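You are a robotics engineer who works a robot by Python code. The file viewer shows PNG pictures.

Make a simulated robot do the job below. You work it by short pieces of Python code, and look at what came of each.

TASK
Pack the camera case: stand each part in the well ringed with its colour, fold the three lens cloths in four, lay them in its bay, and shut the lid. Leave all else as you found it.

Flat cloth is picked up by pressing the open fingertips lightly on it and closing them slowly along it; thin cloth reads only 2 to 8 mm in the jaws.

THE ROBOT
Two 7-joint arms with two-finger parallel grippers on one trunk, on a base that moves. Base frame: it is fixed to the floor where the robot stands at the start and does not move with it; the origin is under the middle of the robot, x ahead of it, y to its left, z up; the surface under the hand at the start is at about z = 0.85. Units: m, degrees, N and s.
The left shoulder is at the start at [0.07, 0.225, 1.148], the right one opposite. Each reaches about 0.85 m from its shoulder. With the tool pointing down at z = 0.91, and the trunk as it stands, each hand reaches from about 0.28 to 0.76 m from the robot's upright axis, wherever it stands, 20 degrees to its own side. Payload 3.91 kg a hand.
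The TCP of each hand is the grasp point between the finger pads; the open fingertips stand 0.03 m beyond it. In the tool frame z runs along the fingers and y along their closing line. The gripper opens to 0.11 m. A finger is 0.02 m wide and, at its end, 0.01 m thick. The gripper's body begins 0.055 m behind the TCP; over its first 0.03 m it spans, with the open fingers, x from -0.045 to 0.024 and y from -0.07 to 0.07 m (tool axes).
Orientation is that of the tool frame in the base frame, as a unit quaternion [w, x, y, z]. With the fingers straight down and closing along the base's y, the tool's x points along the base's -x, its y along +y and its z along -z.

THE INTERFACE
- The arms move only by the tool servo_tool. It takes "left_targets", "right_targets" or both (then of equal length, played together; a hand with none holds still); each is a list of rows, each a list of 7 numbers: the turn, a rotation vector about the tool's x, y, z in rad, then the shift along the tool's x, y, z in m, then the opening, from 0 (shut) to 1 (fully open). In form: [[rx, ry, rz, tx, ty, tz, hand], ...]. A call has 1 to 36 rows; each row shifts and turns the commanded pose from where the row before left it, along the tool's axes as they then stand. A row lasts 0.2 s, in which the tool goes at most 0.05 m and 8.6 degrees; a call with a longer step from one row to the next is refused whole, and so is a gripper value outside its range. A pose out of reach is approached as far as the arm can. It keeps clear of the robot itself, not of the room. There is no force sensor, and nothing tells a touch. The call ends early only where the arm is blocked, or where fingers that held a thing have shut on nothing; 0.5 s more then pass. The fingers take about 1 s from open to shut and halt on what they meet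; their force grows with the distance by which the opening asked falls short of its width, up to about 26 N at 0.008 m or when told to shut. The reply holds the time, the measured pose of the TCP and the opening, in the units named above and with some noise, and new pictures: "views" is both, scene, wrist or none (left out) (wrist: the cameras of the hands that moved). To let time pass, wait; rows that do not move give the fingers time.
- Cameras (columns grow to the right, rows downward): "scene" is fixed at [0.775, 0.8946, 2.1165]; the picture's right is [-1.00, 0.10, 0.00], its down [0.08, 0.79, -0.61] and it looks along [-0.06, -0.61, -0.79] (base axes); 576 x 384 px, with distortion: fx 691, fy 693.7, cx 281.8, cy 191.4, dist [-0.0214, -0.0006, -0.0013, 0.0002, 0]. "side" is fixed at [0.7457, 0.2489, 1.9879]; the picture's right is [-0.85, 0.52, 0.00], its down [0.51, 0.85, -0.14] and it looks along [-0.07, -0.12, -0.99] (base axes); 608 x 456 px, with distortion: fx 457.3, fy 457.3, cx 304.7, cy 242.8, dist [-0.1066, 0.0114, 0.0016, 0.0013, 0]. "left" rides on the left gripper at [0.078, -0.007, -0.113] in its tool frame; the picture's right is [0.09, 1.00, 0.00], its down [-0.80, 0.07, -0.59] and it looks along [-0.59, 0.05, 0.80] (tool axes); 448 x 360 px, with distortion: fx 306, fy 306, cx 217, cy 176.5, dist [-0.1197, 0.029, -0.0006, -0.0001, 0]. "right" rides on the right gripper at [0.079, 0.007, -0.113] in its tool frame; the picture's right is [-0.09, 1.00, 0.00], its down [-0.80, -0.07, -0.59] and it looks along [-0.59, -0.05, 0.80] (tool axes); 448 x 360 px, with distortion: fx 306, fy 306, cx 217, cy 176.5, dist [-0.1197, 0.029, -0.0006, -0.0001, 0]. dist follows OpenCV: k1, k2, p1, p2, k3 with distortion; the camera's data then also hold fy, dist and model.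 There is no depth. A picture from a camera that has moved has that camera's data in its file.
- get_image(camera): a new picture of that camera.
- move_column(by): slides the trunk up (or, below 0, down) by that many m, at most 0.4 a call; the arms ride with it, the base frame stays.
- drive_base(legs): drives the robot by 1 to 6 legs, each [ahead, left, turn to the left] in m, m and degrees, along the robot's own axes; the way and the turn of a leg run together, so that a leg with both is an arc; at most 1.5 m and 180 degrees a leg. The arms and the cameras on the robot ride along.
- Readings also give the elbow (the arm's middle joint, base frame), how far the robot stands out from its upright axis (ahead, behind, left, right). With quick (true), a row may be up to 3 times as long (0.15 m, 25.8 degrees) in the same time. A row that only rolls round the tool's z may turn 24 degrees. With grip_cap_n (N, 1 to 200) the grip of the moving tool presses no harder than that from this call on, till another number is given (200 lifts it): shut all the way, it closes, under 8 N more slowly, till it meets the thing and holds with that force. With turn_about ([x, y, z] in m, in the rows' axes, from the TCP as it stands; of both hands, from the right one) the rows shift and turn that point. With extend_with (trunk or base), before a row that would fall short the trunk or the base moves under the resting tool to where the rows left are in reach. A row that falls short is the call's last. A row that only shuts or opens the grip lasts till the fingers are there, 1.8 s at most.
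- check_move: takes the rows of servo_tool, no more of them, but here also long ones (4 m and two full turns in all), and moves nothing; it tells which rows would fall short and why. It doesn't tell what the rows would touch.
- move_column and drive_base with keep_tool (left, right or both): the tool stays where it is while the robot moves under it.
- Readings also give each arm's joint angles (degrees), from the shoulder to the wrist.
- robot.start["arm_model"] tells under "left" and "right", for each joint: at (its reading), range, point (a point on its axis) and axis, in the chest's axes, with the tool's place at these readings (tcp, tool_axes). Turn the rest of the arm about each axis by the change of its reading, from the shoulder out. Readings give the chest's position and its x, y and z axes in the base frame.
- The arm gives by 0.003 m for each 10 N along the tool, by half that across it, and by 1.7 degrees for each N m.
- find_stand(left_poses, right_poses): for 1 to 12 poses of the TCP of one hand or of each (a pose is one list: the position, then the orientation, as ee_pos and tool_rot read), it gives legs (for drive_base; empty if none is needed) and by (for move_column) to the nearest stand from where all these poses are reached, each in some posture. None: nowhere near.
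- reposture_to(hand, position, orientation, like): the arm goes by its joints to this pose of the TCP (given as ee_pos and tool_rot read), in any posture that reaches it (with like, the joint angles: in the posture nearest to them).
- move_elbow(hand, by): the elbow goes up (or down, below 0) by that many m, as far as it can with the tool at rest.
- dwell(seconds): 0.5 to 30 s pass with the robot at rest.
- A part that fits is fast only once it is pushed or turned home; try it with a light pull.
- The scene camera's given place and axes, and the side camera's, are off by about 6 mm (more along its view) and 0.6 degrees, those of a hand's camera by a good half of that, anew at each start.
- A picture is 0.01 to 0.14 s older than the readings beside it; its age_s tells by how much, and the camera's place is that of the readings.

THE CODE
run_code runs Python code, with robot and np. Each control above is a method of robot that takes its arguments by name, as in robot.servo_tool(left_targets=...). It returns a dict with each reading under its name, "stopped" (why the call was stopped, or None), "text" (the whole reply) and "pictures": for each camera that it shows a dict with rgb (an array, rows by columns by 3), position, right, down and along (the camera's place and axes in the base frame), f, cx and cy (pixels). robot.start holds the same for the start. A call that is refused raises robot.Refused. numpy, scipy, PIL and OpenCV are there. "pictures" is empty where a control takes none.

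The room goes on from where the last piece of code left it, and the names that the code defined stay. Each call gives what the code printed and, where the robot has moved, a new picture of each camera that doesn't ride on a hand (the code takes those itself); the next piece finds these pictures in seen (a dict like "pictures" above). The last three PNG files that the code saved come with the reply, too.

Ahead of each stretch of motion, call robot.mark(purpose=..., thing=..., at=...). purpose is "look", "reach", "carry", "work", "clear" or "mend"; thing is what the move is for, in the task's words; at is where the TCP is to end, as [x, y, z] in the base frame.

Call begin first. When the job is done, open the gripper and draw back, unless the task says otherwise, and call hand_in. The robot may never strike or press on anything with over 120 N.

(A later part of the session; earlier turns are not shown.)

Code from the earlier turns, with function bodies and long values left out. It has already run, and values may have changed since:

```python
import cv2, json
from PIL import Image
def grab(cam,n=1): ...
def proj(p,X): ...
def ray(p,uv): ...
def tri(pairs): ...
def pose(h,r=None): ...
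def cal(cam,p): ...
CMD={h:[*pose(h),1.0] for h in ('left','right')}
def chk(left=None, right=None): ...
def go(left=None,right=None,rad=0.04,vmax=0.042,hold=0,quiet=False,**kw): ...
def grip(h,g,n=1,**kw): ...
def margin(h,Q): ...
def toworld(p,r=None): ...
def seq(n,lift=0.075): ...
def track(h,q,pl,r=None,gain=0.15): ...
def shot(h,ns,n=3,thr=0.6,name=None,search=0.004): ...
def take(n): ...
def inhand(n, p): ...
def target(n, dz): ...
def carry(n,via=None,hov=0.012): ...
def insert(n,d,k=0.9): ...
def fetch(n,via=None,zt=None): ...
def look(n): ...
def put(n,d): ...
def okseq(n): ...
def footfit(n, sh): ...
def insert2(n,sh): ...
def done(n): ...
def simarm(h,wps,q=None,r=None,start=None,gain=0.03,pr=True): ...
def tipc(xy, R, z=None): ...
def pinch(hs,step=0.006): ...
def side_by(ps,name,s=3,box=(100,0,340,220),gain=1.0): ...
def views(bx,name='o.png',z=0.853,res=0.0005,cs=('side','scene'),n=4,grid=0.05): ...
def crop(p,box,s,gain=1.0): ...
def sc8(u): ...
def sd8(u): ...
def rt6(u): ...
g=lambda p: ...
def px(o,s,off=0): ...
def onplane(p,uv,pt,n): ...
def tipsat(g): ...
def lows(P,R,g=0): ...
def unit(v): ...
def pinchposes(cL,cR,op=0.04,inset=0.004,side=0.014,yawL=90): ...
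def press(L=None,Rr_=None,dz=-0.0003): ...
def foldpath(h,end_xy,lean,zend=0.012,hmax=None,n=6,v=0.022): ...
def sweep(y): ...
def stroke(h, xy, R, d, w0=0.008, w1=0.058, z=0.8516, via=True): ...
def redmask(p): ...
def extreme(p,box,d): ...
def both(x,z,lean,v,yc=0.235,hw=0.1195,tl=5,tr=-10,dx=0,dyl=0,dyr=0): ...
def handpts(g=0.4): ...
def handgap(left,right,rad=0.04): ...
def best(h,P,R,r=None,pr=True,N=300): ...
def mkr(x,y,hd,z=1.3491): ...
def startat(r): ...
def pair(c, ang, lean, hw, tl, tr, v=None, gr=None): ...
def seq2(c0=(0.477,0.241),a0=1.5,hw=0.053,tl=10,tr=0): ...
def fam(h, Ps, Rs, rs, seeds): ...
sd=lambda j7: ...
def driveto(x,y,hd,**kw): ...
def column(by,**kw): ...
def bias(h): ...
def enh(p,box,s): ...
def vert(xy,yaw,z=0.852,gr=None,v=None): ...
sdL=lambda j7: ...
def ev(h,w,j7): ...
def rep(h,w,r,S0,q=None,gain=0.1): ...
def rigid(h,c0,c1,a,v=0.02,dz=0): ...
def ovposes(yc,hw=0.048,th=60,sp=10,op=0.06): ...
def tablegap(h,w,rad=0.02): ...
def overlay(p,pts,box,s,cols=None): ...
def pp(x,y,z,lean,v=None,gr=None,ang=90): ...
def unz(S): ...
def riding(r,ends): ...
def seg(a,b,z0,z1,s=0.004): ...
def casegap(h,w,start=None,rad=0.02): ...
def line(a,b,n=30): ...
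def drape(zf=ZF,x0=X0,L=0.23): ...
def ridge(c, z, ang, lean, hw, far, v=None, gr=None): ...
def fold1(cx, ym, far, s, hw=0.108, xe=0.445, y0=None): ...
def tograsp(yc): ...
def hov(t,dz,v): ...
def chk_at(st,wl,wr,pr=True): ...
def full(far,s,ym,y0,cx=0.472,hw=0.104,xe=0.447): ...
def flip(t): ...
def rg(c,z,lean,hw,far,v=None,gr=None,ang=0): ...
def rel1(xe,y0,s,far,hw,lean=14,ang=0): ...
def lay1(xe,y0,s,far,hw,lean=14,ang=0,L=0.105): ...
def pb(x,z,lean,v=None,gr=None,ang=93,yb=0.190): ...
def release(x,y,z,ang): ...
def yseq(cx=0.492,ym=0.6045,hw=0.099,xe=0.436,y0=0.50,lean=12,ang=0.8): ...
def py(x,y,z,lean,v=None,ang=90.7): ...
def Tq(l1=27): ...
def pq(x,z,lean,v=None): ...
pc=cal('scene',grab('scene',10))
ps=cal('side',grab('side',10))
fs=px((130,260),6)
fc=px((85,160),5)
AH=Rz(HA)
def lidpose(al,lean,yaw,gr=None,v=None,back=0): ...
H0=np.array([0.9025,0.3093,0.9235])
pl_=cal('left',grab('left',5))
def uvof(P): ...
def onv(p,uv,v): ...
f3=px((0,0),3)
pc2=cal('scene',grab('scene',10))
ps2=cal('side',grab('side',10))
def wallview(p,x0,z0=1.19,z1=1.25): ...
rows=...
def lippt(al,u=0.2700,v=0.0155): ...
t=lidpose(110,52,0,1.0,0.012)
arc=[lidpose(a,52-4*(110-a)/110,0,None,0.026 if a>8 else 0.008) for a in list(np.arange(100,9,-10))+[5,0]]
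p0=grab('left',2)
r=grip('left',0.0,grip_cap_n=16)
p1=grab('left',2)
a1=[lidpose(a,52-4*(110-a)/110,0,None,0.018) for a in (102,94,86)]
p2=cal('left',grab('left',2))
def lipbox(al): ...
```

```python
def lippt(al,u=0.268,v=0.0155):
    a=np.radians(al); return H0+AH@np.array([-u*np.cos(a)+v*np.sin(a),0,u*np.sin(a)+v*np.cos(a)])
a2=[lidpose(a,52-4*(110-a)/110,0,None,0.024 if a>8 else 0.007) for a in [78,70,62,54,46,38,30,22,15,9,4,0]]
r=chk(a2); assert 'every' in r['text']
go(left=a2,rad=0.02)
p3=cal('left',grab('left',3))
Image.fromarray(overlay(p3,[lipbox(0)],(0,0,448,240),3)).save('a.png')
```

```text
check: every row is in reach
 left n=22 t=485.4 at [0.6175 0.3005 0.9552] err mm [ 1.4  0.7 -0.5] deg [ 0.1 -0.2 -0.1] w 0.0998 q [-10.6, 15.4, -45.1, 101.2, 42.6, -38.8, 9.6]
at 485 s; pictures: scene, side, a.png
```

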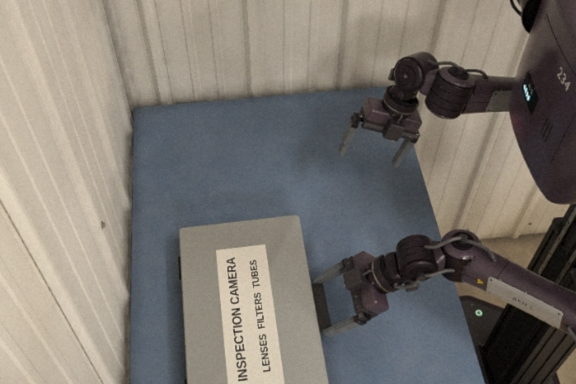

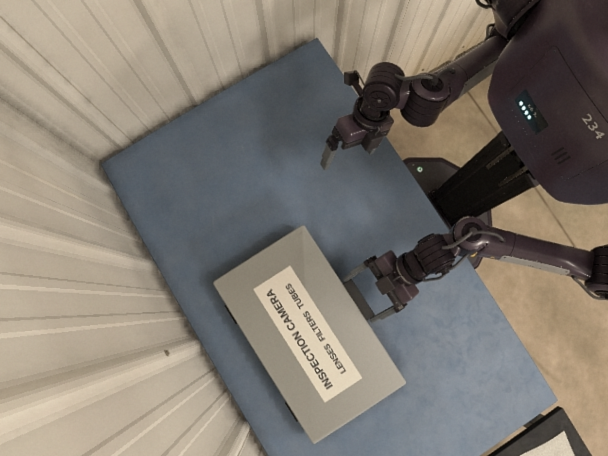

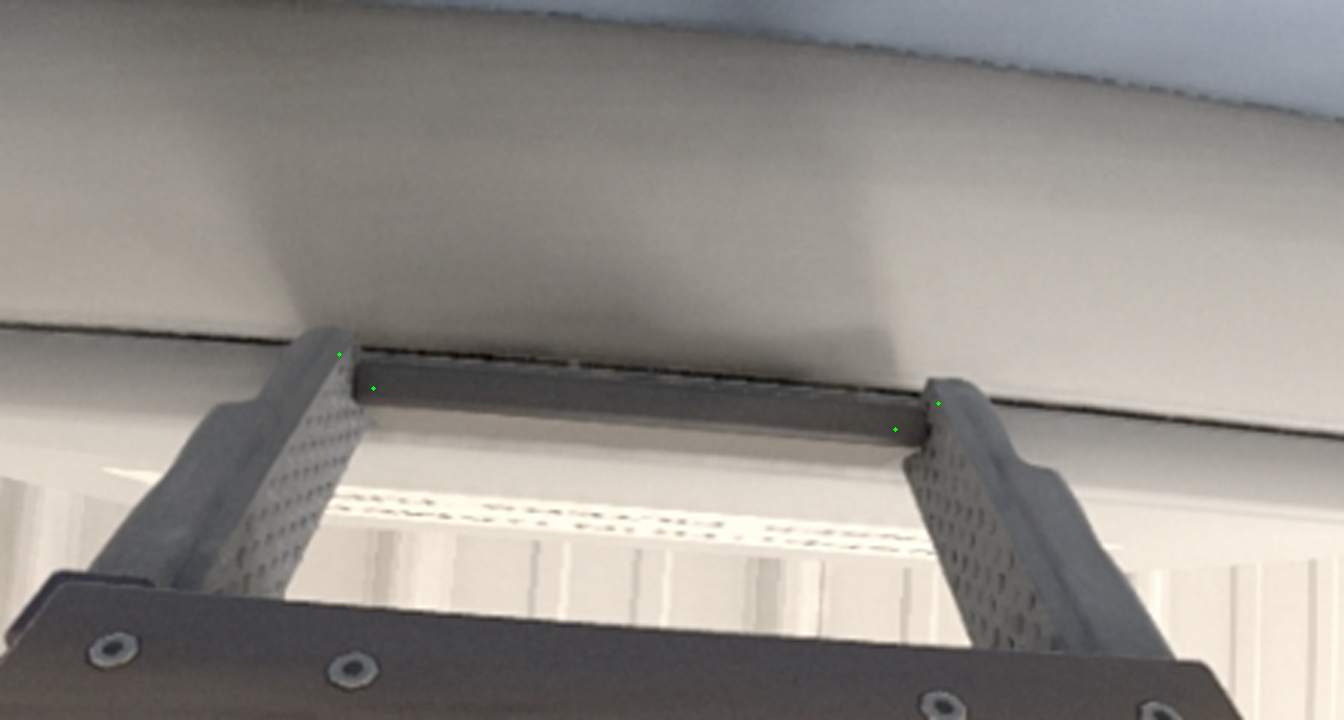

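```python
print(pose('left'))
print(CMD)
print(lidpose(0,48,0,1.0,0.02,back=0.05))
print(chk(left=[lidpose(0,48,0,1.0,0.02,back=0.05),([0.52,0.36,1.05],None,1.0)]))
```

```text
(array([0.6175, 0.3005, 0.9552]), array([[-0.6668, -0.0313,  0.7446],
       [-0.0198,  0.9995,  0.0242],
       [-0.745 ,  0.0014, -0.6671]]))
{'left': [array([0.6161, 0.2998, 0.9557]), array([[-0.6688, -0.0332,  0.7427],
       [-0.0222,  0.9995,  0.0246],
       [-0.7431,  0.    , -0.6691]]), 0.0], 'right': [array([0.5 , 0.02, 1.06]), array([[-0.0335, -0.9361,  0.3501],
       [-0.9865,  0.0872,  0.1386],
       [-0.1603, -0.3407, -0.9264]]), 1.0]}
(array([0.5789, 0.2986, 0.9892]), array([[-0.6688, -0.0332,  0.7427],
       [-0.0222,  0.9995,  0.0246],
       [-0.7431,  0.    , -0.6691]]), 1.0, 0.02)
check: every row is in reach
{'stopped': None, 'text': 'every row is in reach', 'every row is in reach': '', 'pictures': {}}
at 485 s; pictures: scene, side
```

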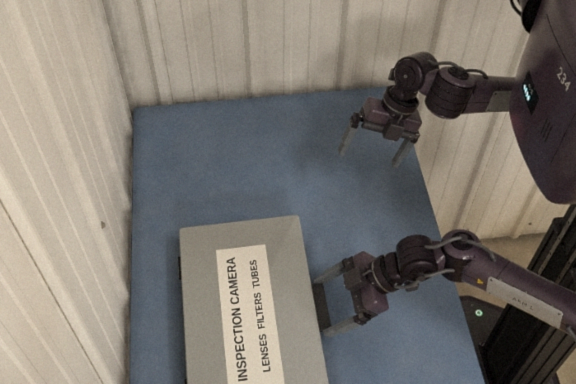

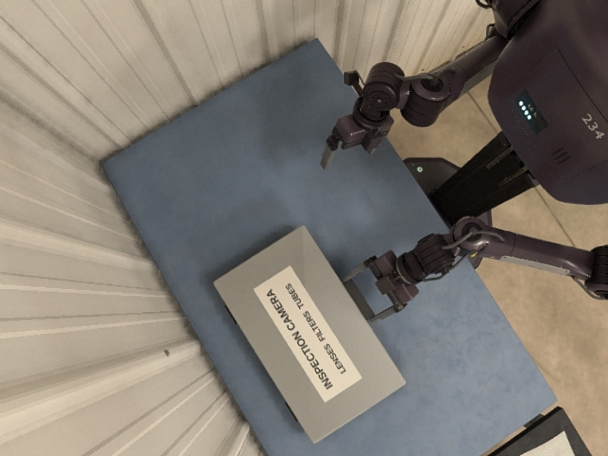

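```python
robot.mark(purpose='clear',thing='lid',at=[0.52,0.33,1.05])
grip('left',1.0)
p0=grab('left',2)
go(left=[lidpose(0,48,0,1.0,0.025,back=0.05),([0.52,0.33,1.05],None,1.0)])
p1=grab('left',3)
from PIL import Image
im=np.hstack([p0['rgb'],p1['rgb']])
Image.fromarray(im).resize((im.shape[1]*2,im.shape[0]*2),Image.LANCZOS).save('fin.png')
```

```text
grip left 0.1099 [0.6163 0.3005 0.9552] None
 left n=6 t=488.1 at [0.5195 0.331  1.0506] err mm [-0.5  1.   0.6] deg [ 0.1 -0.1 -0.1] w 0.1099 q [-24.2, 25.2, -52.0, 129.4, 63.9, -40.2, -9.3]
at 488 s; pictures: scene, side, fin.png
```

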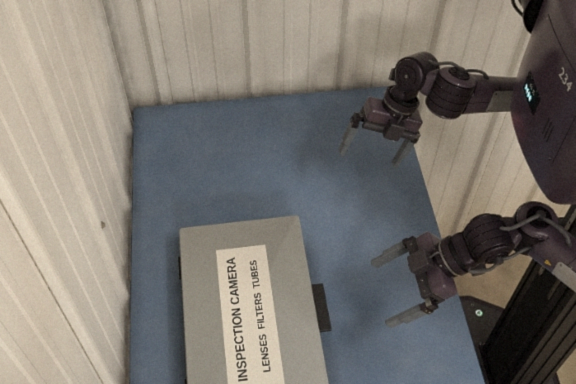

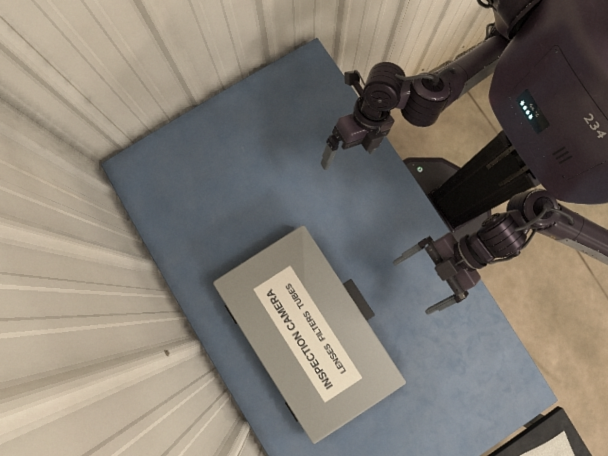

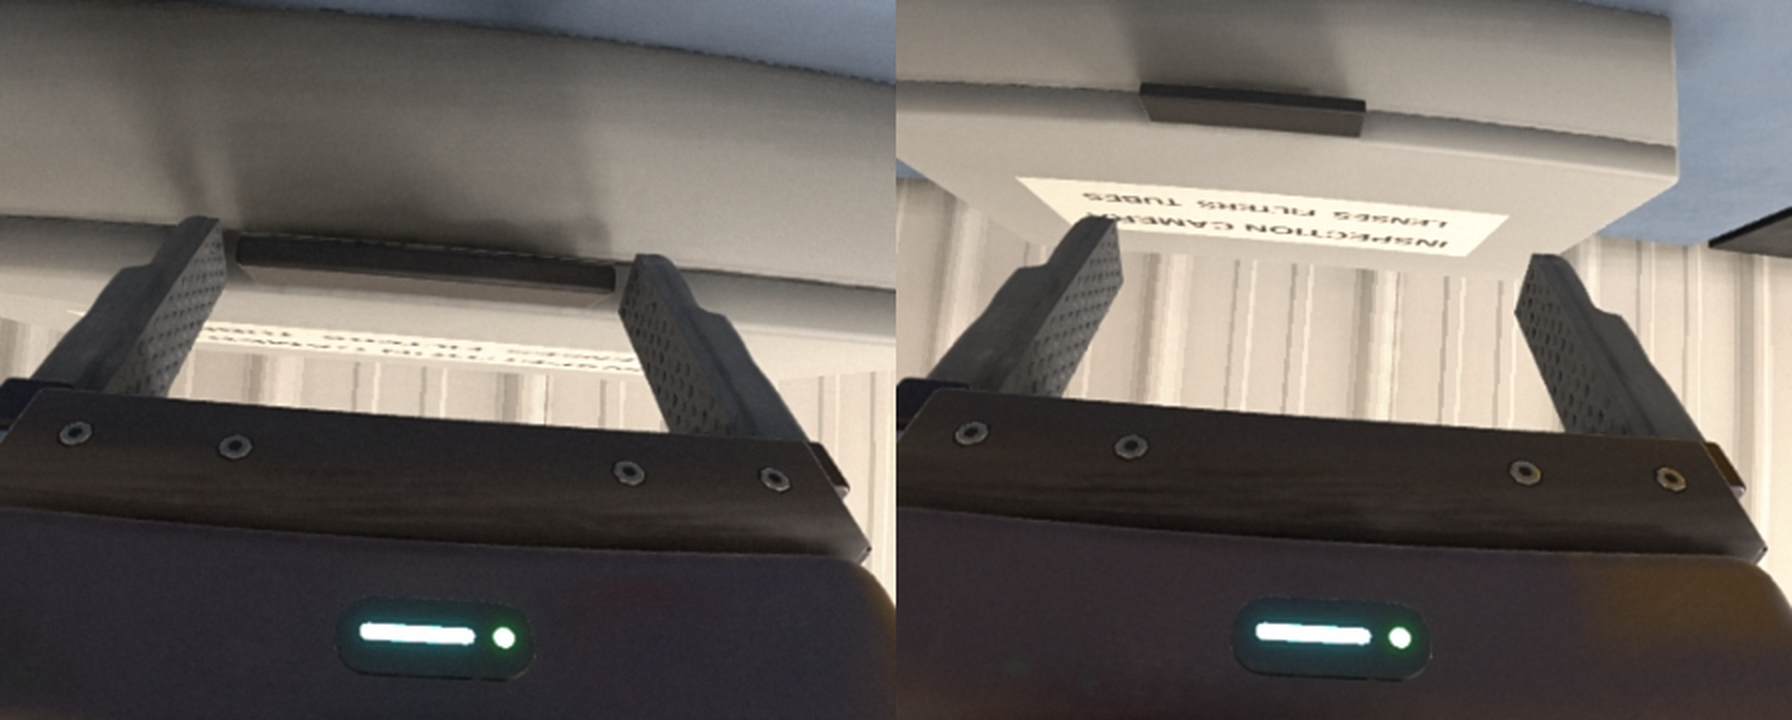

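```python
p=grab('left',6)
im=p['rgb'][0:140,0:448]
Image.fromarray(im).resize((448*4,140*4),Image.LANCZOS).save('seam.png')
p=grab('side',4)
Image.fromarray(p['rgb']).resize((1216,912),Image.LANCZOS).save('side_fin.png')
```

```text
at 488 s; pictures: seam.png, side_fin.png
```

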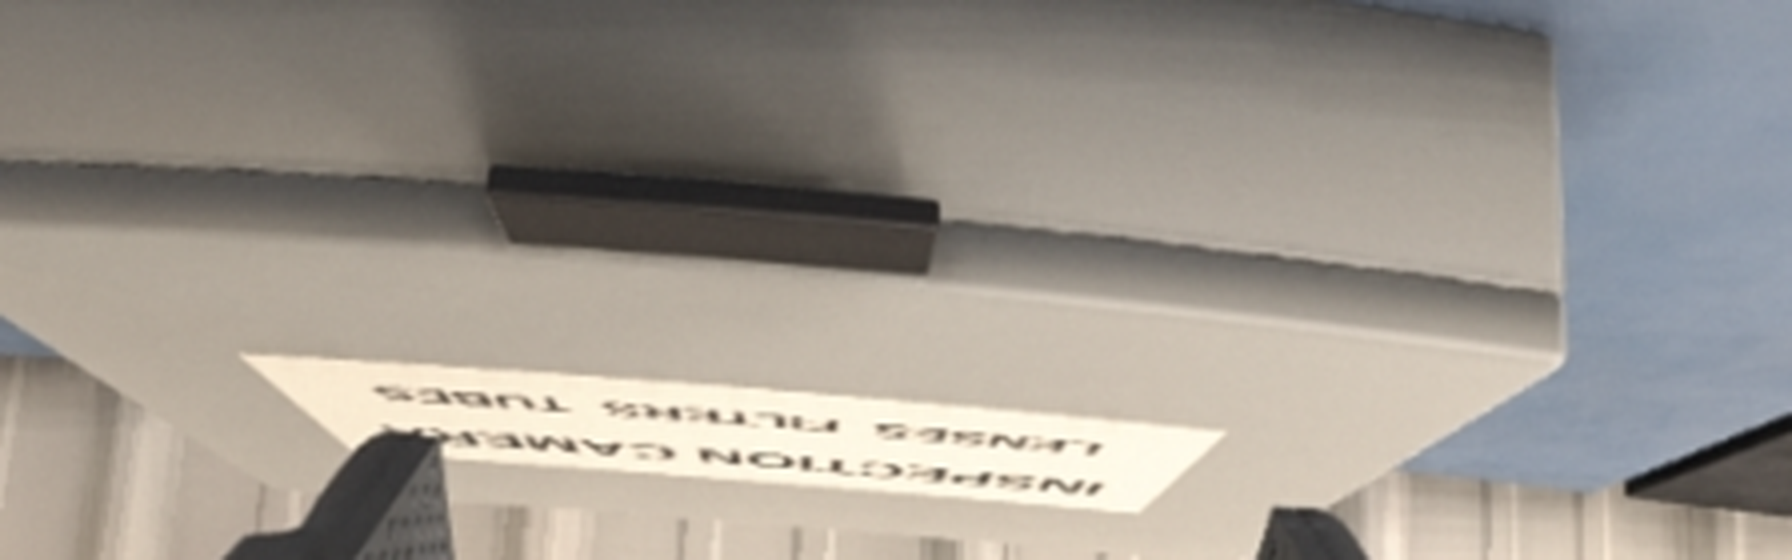

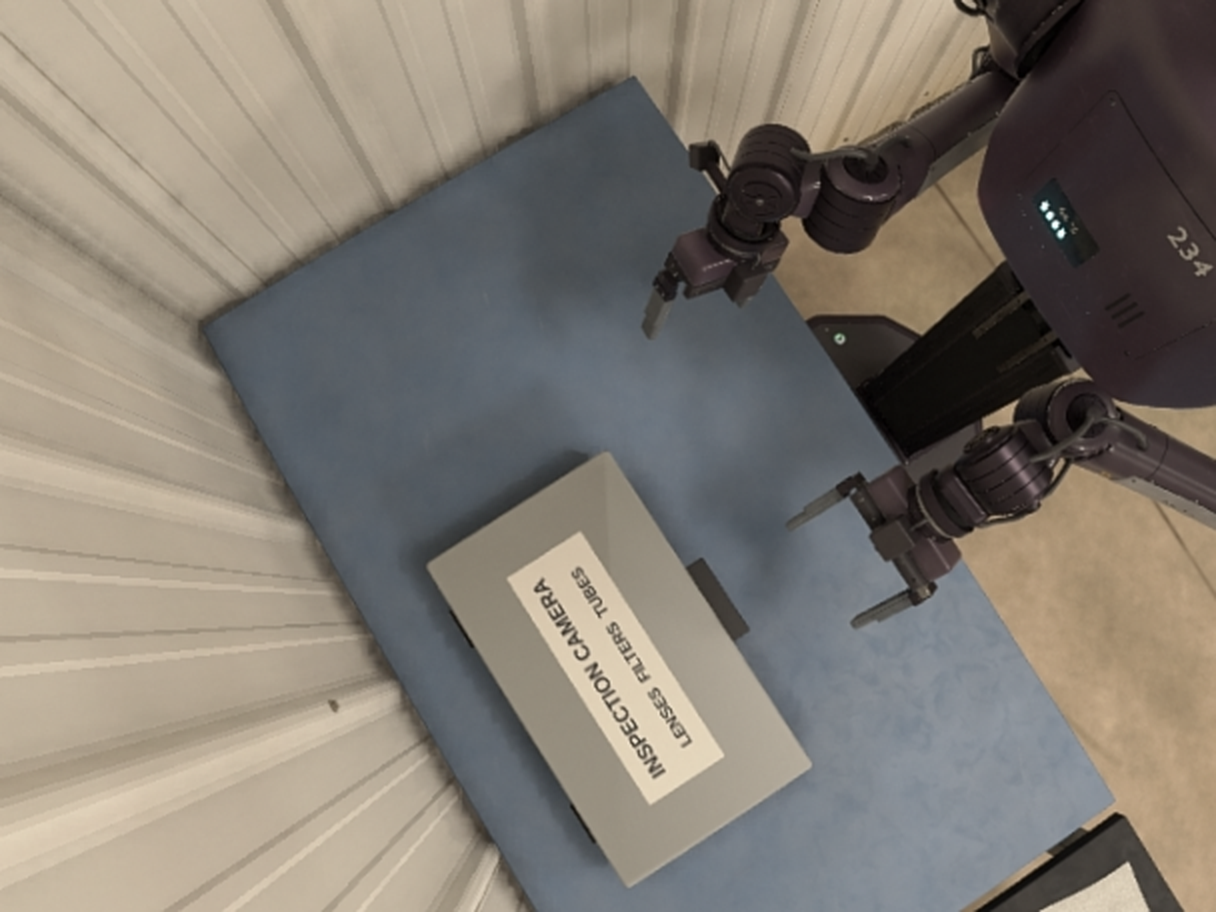

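Request:
hand_in()

```text
Handed in.
```

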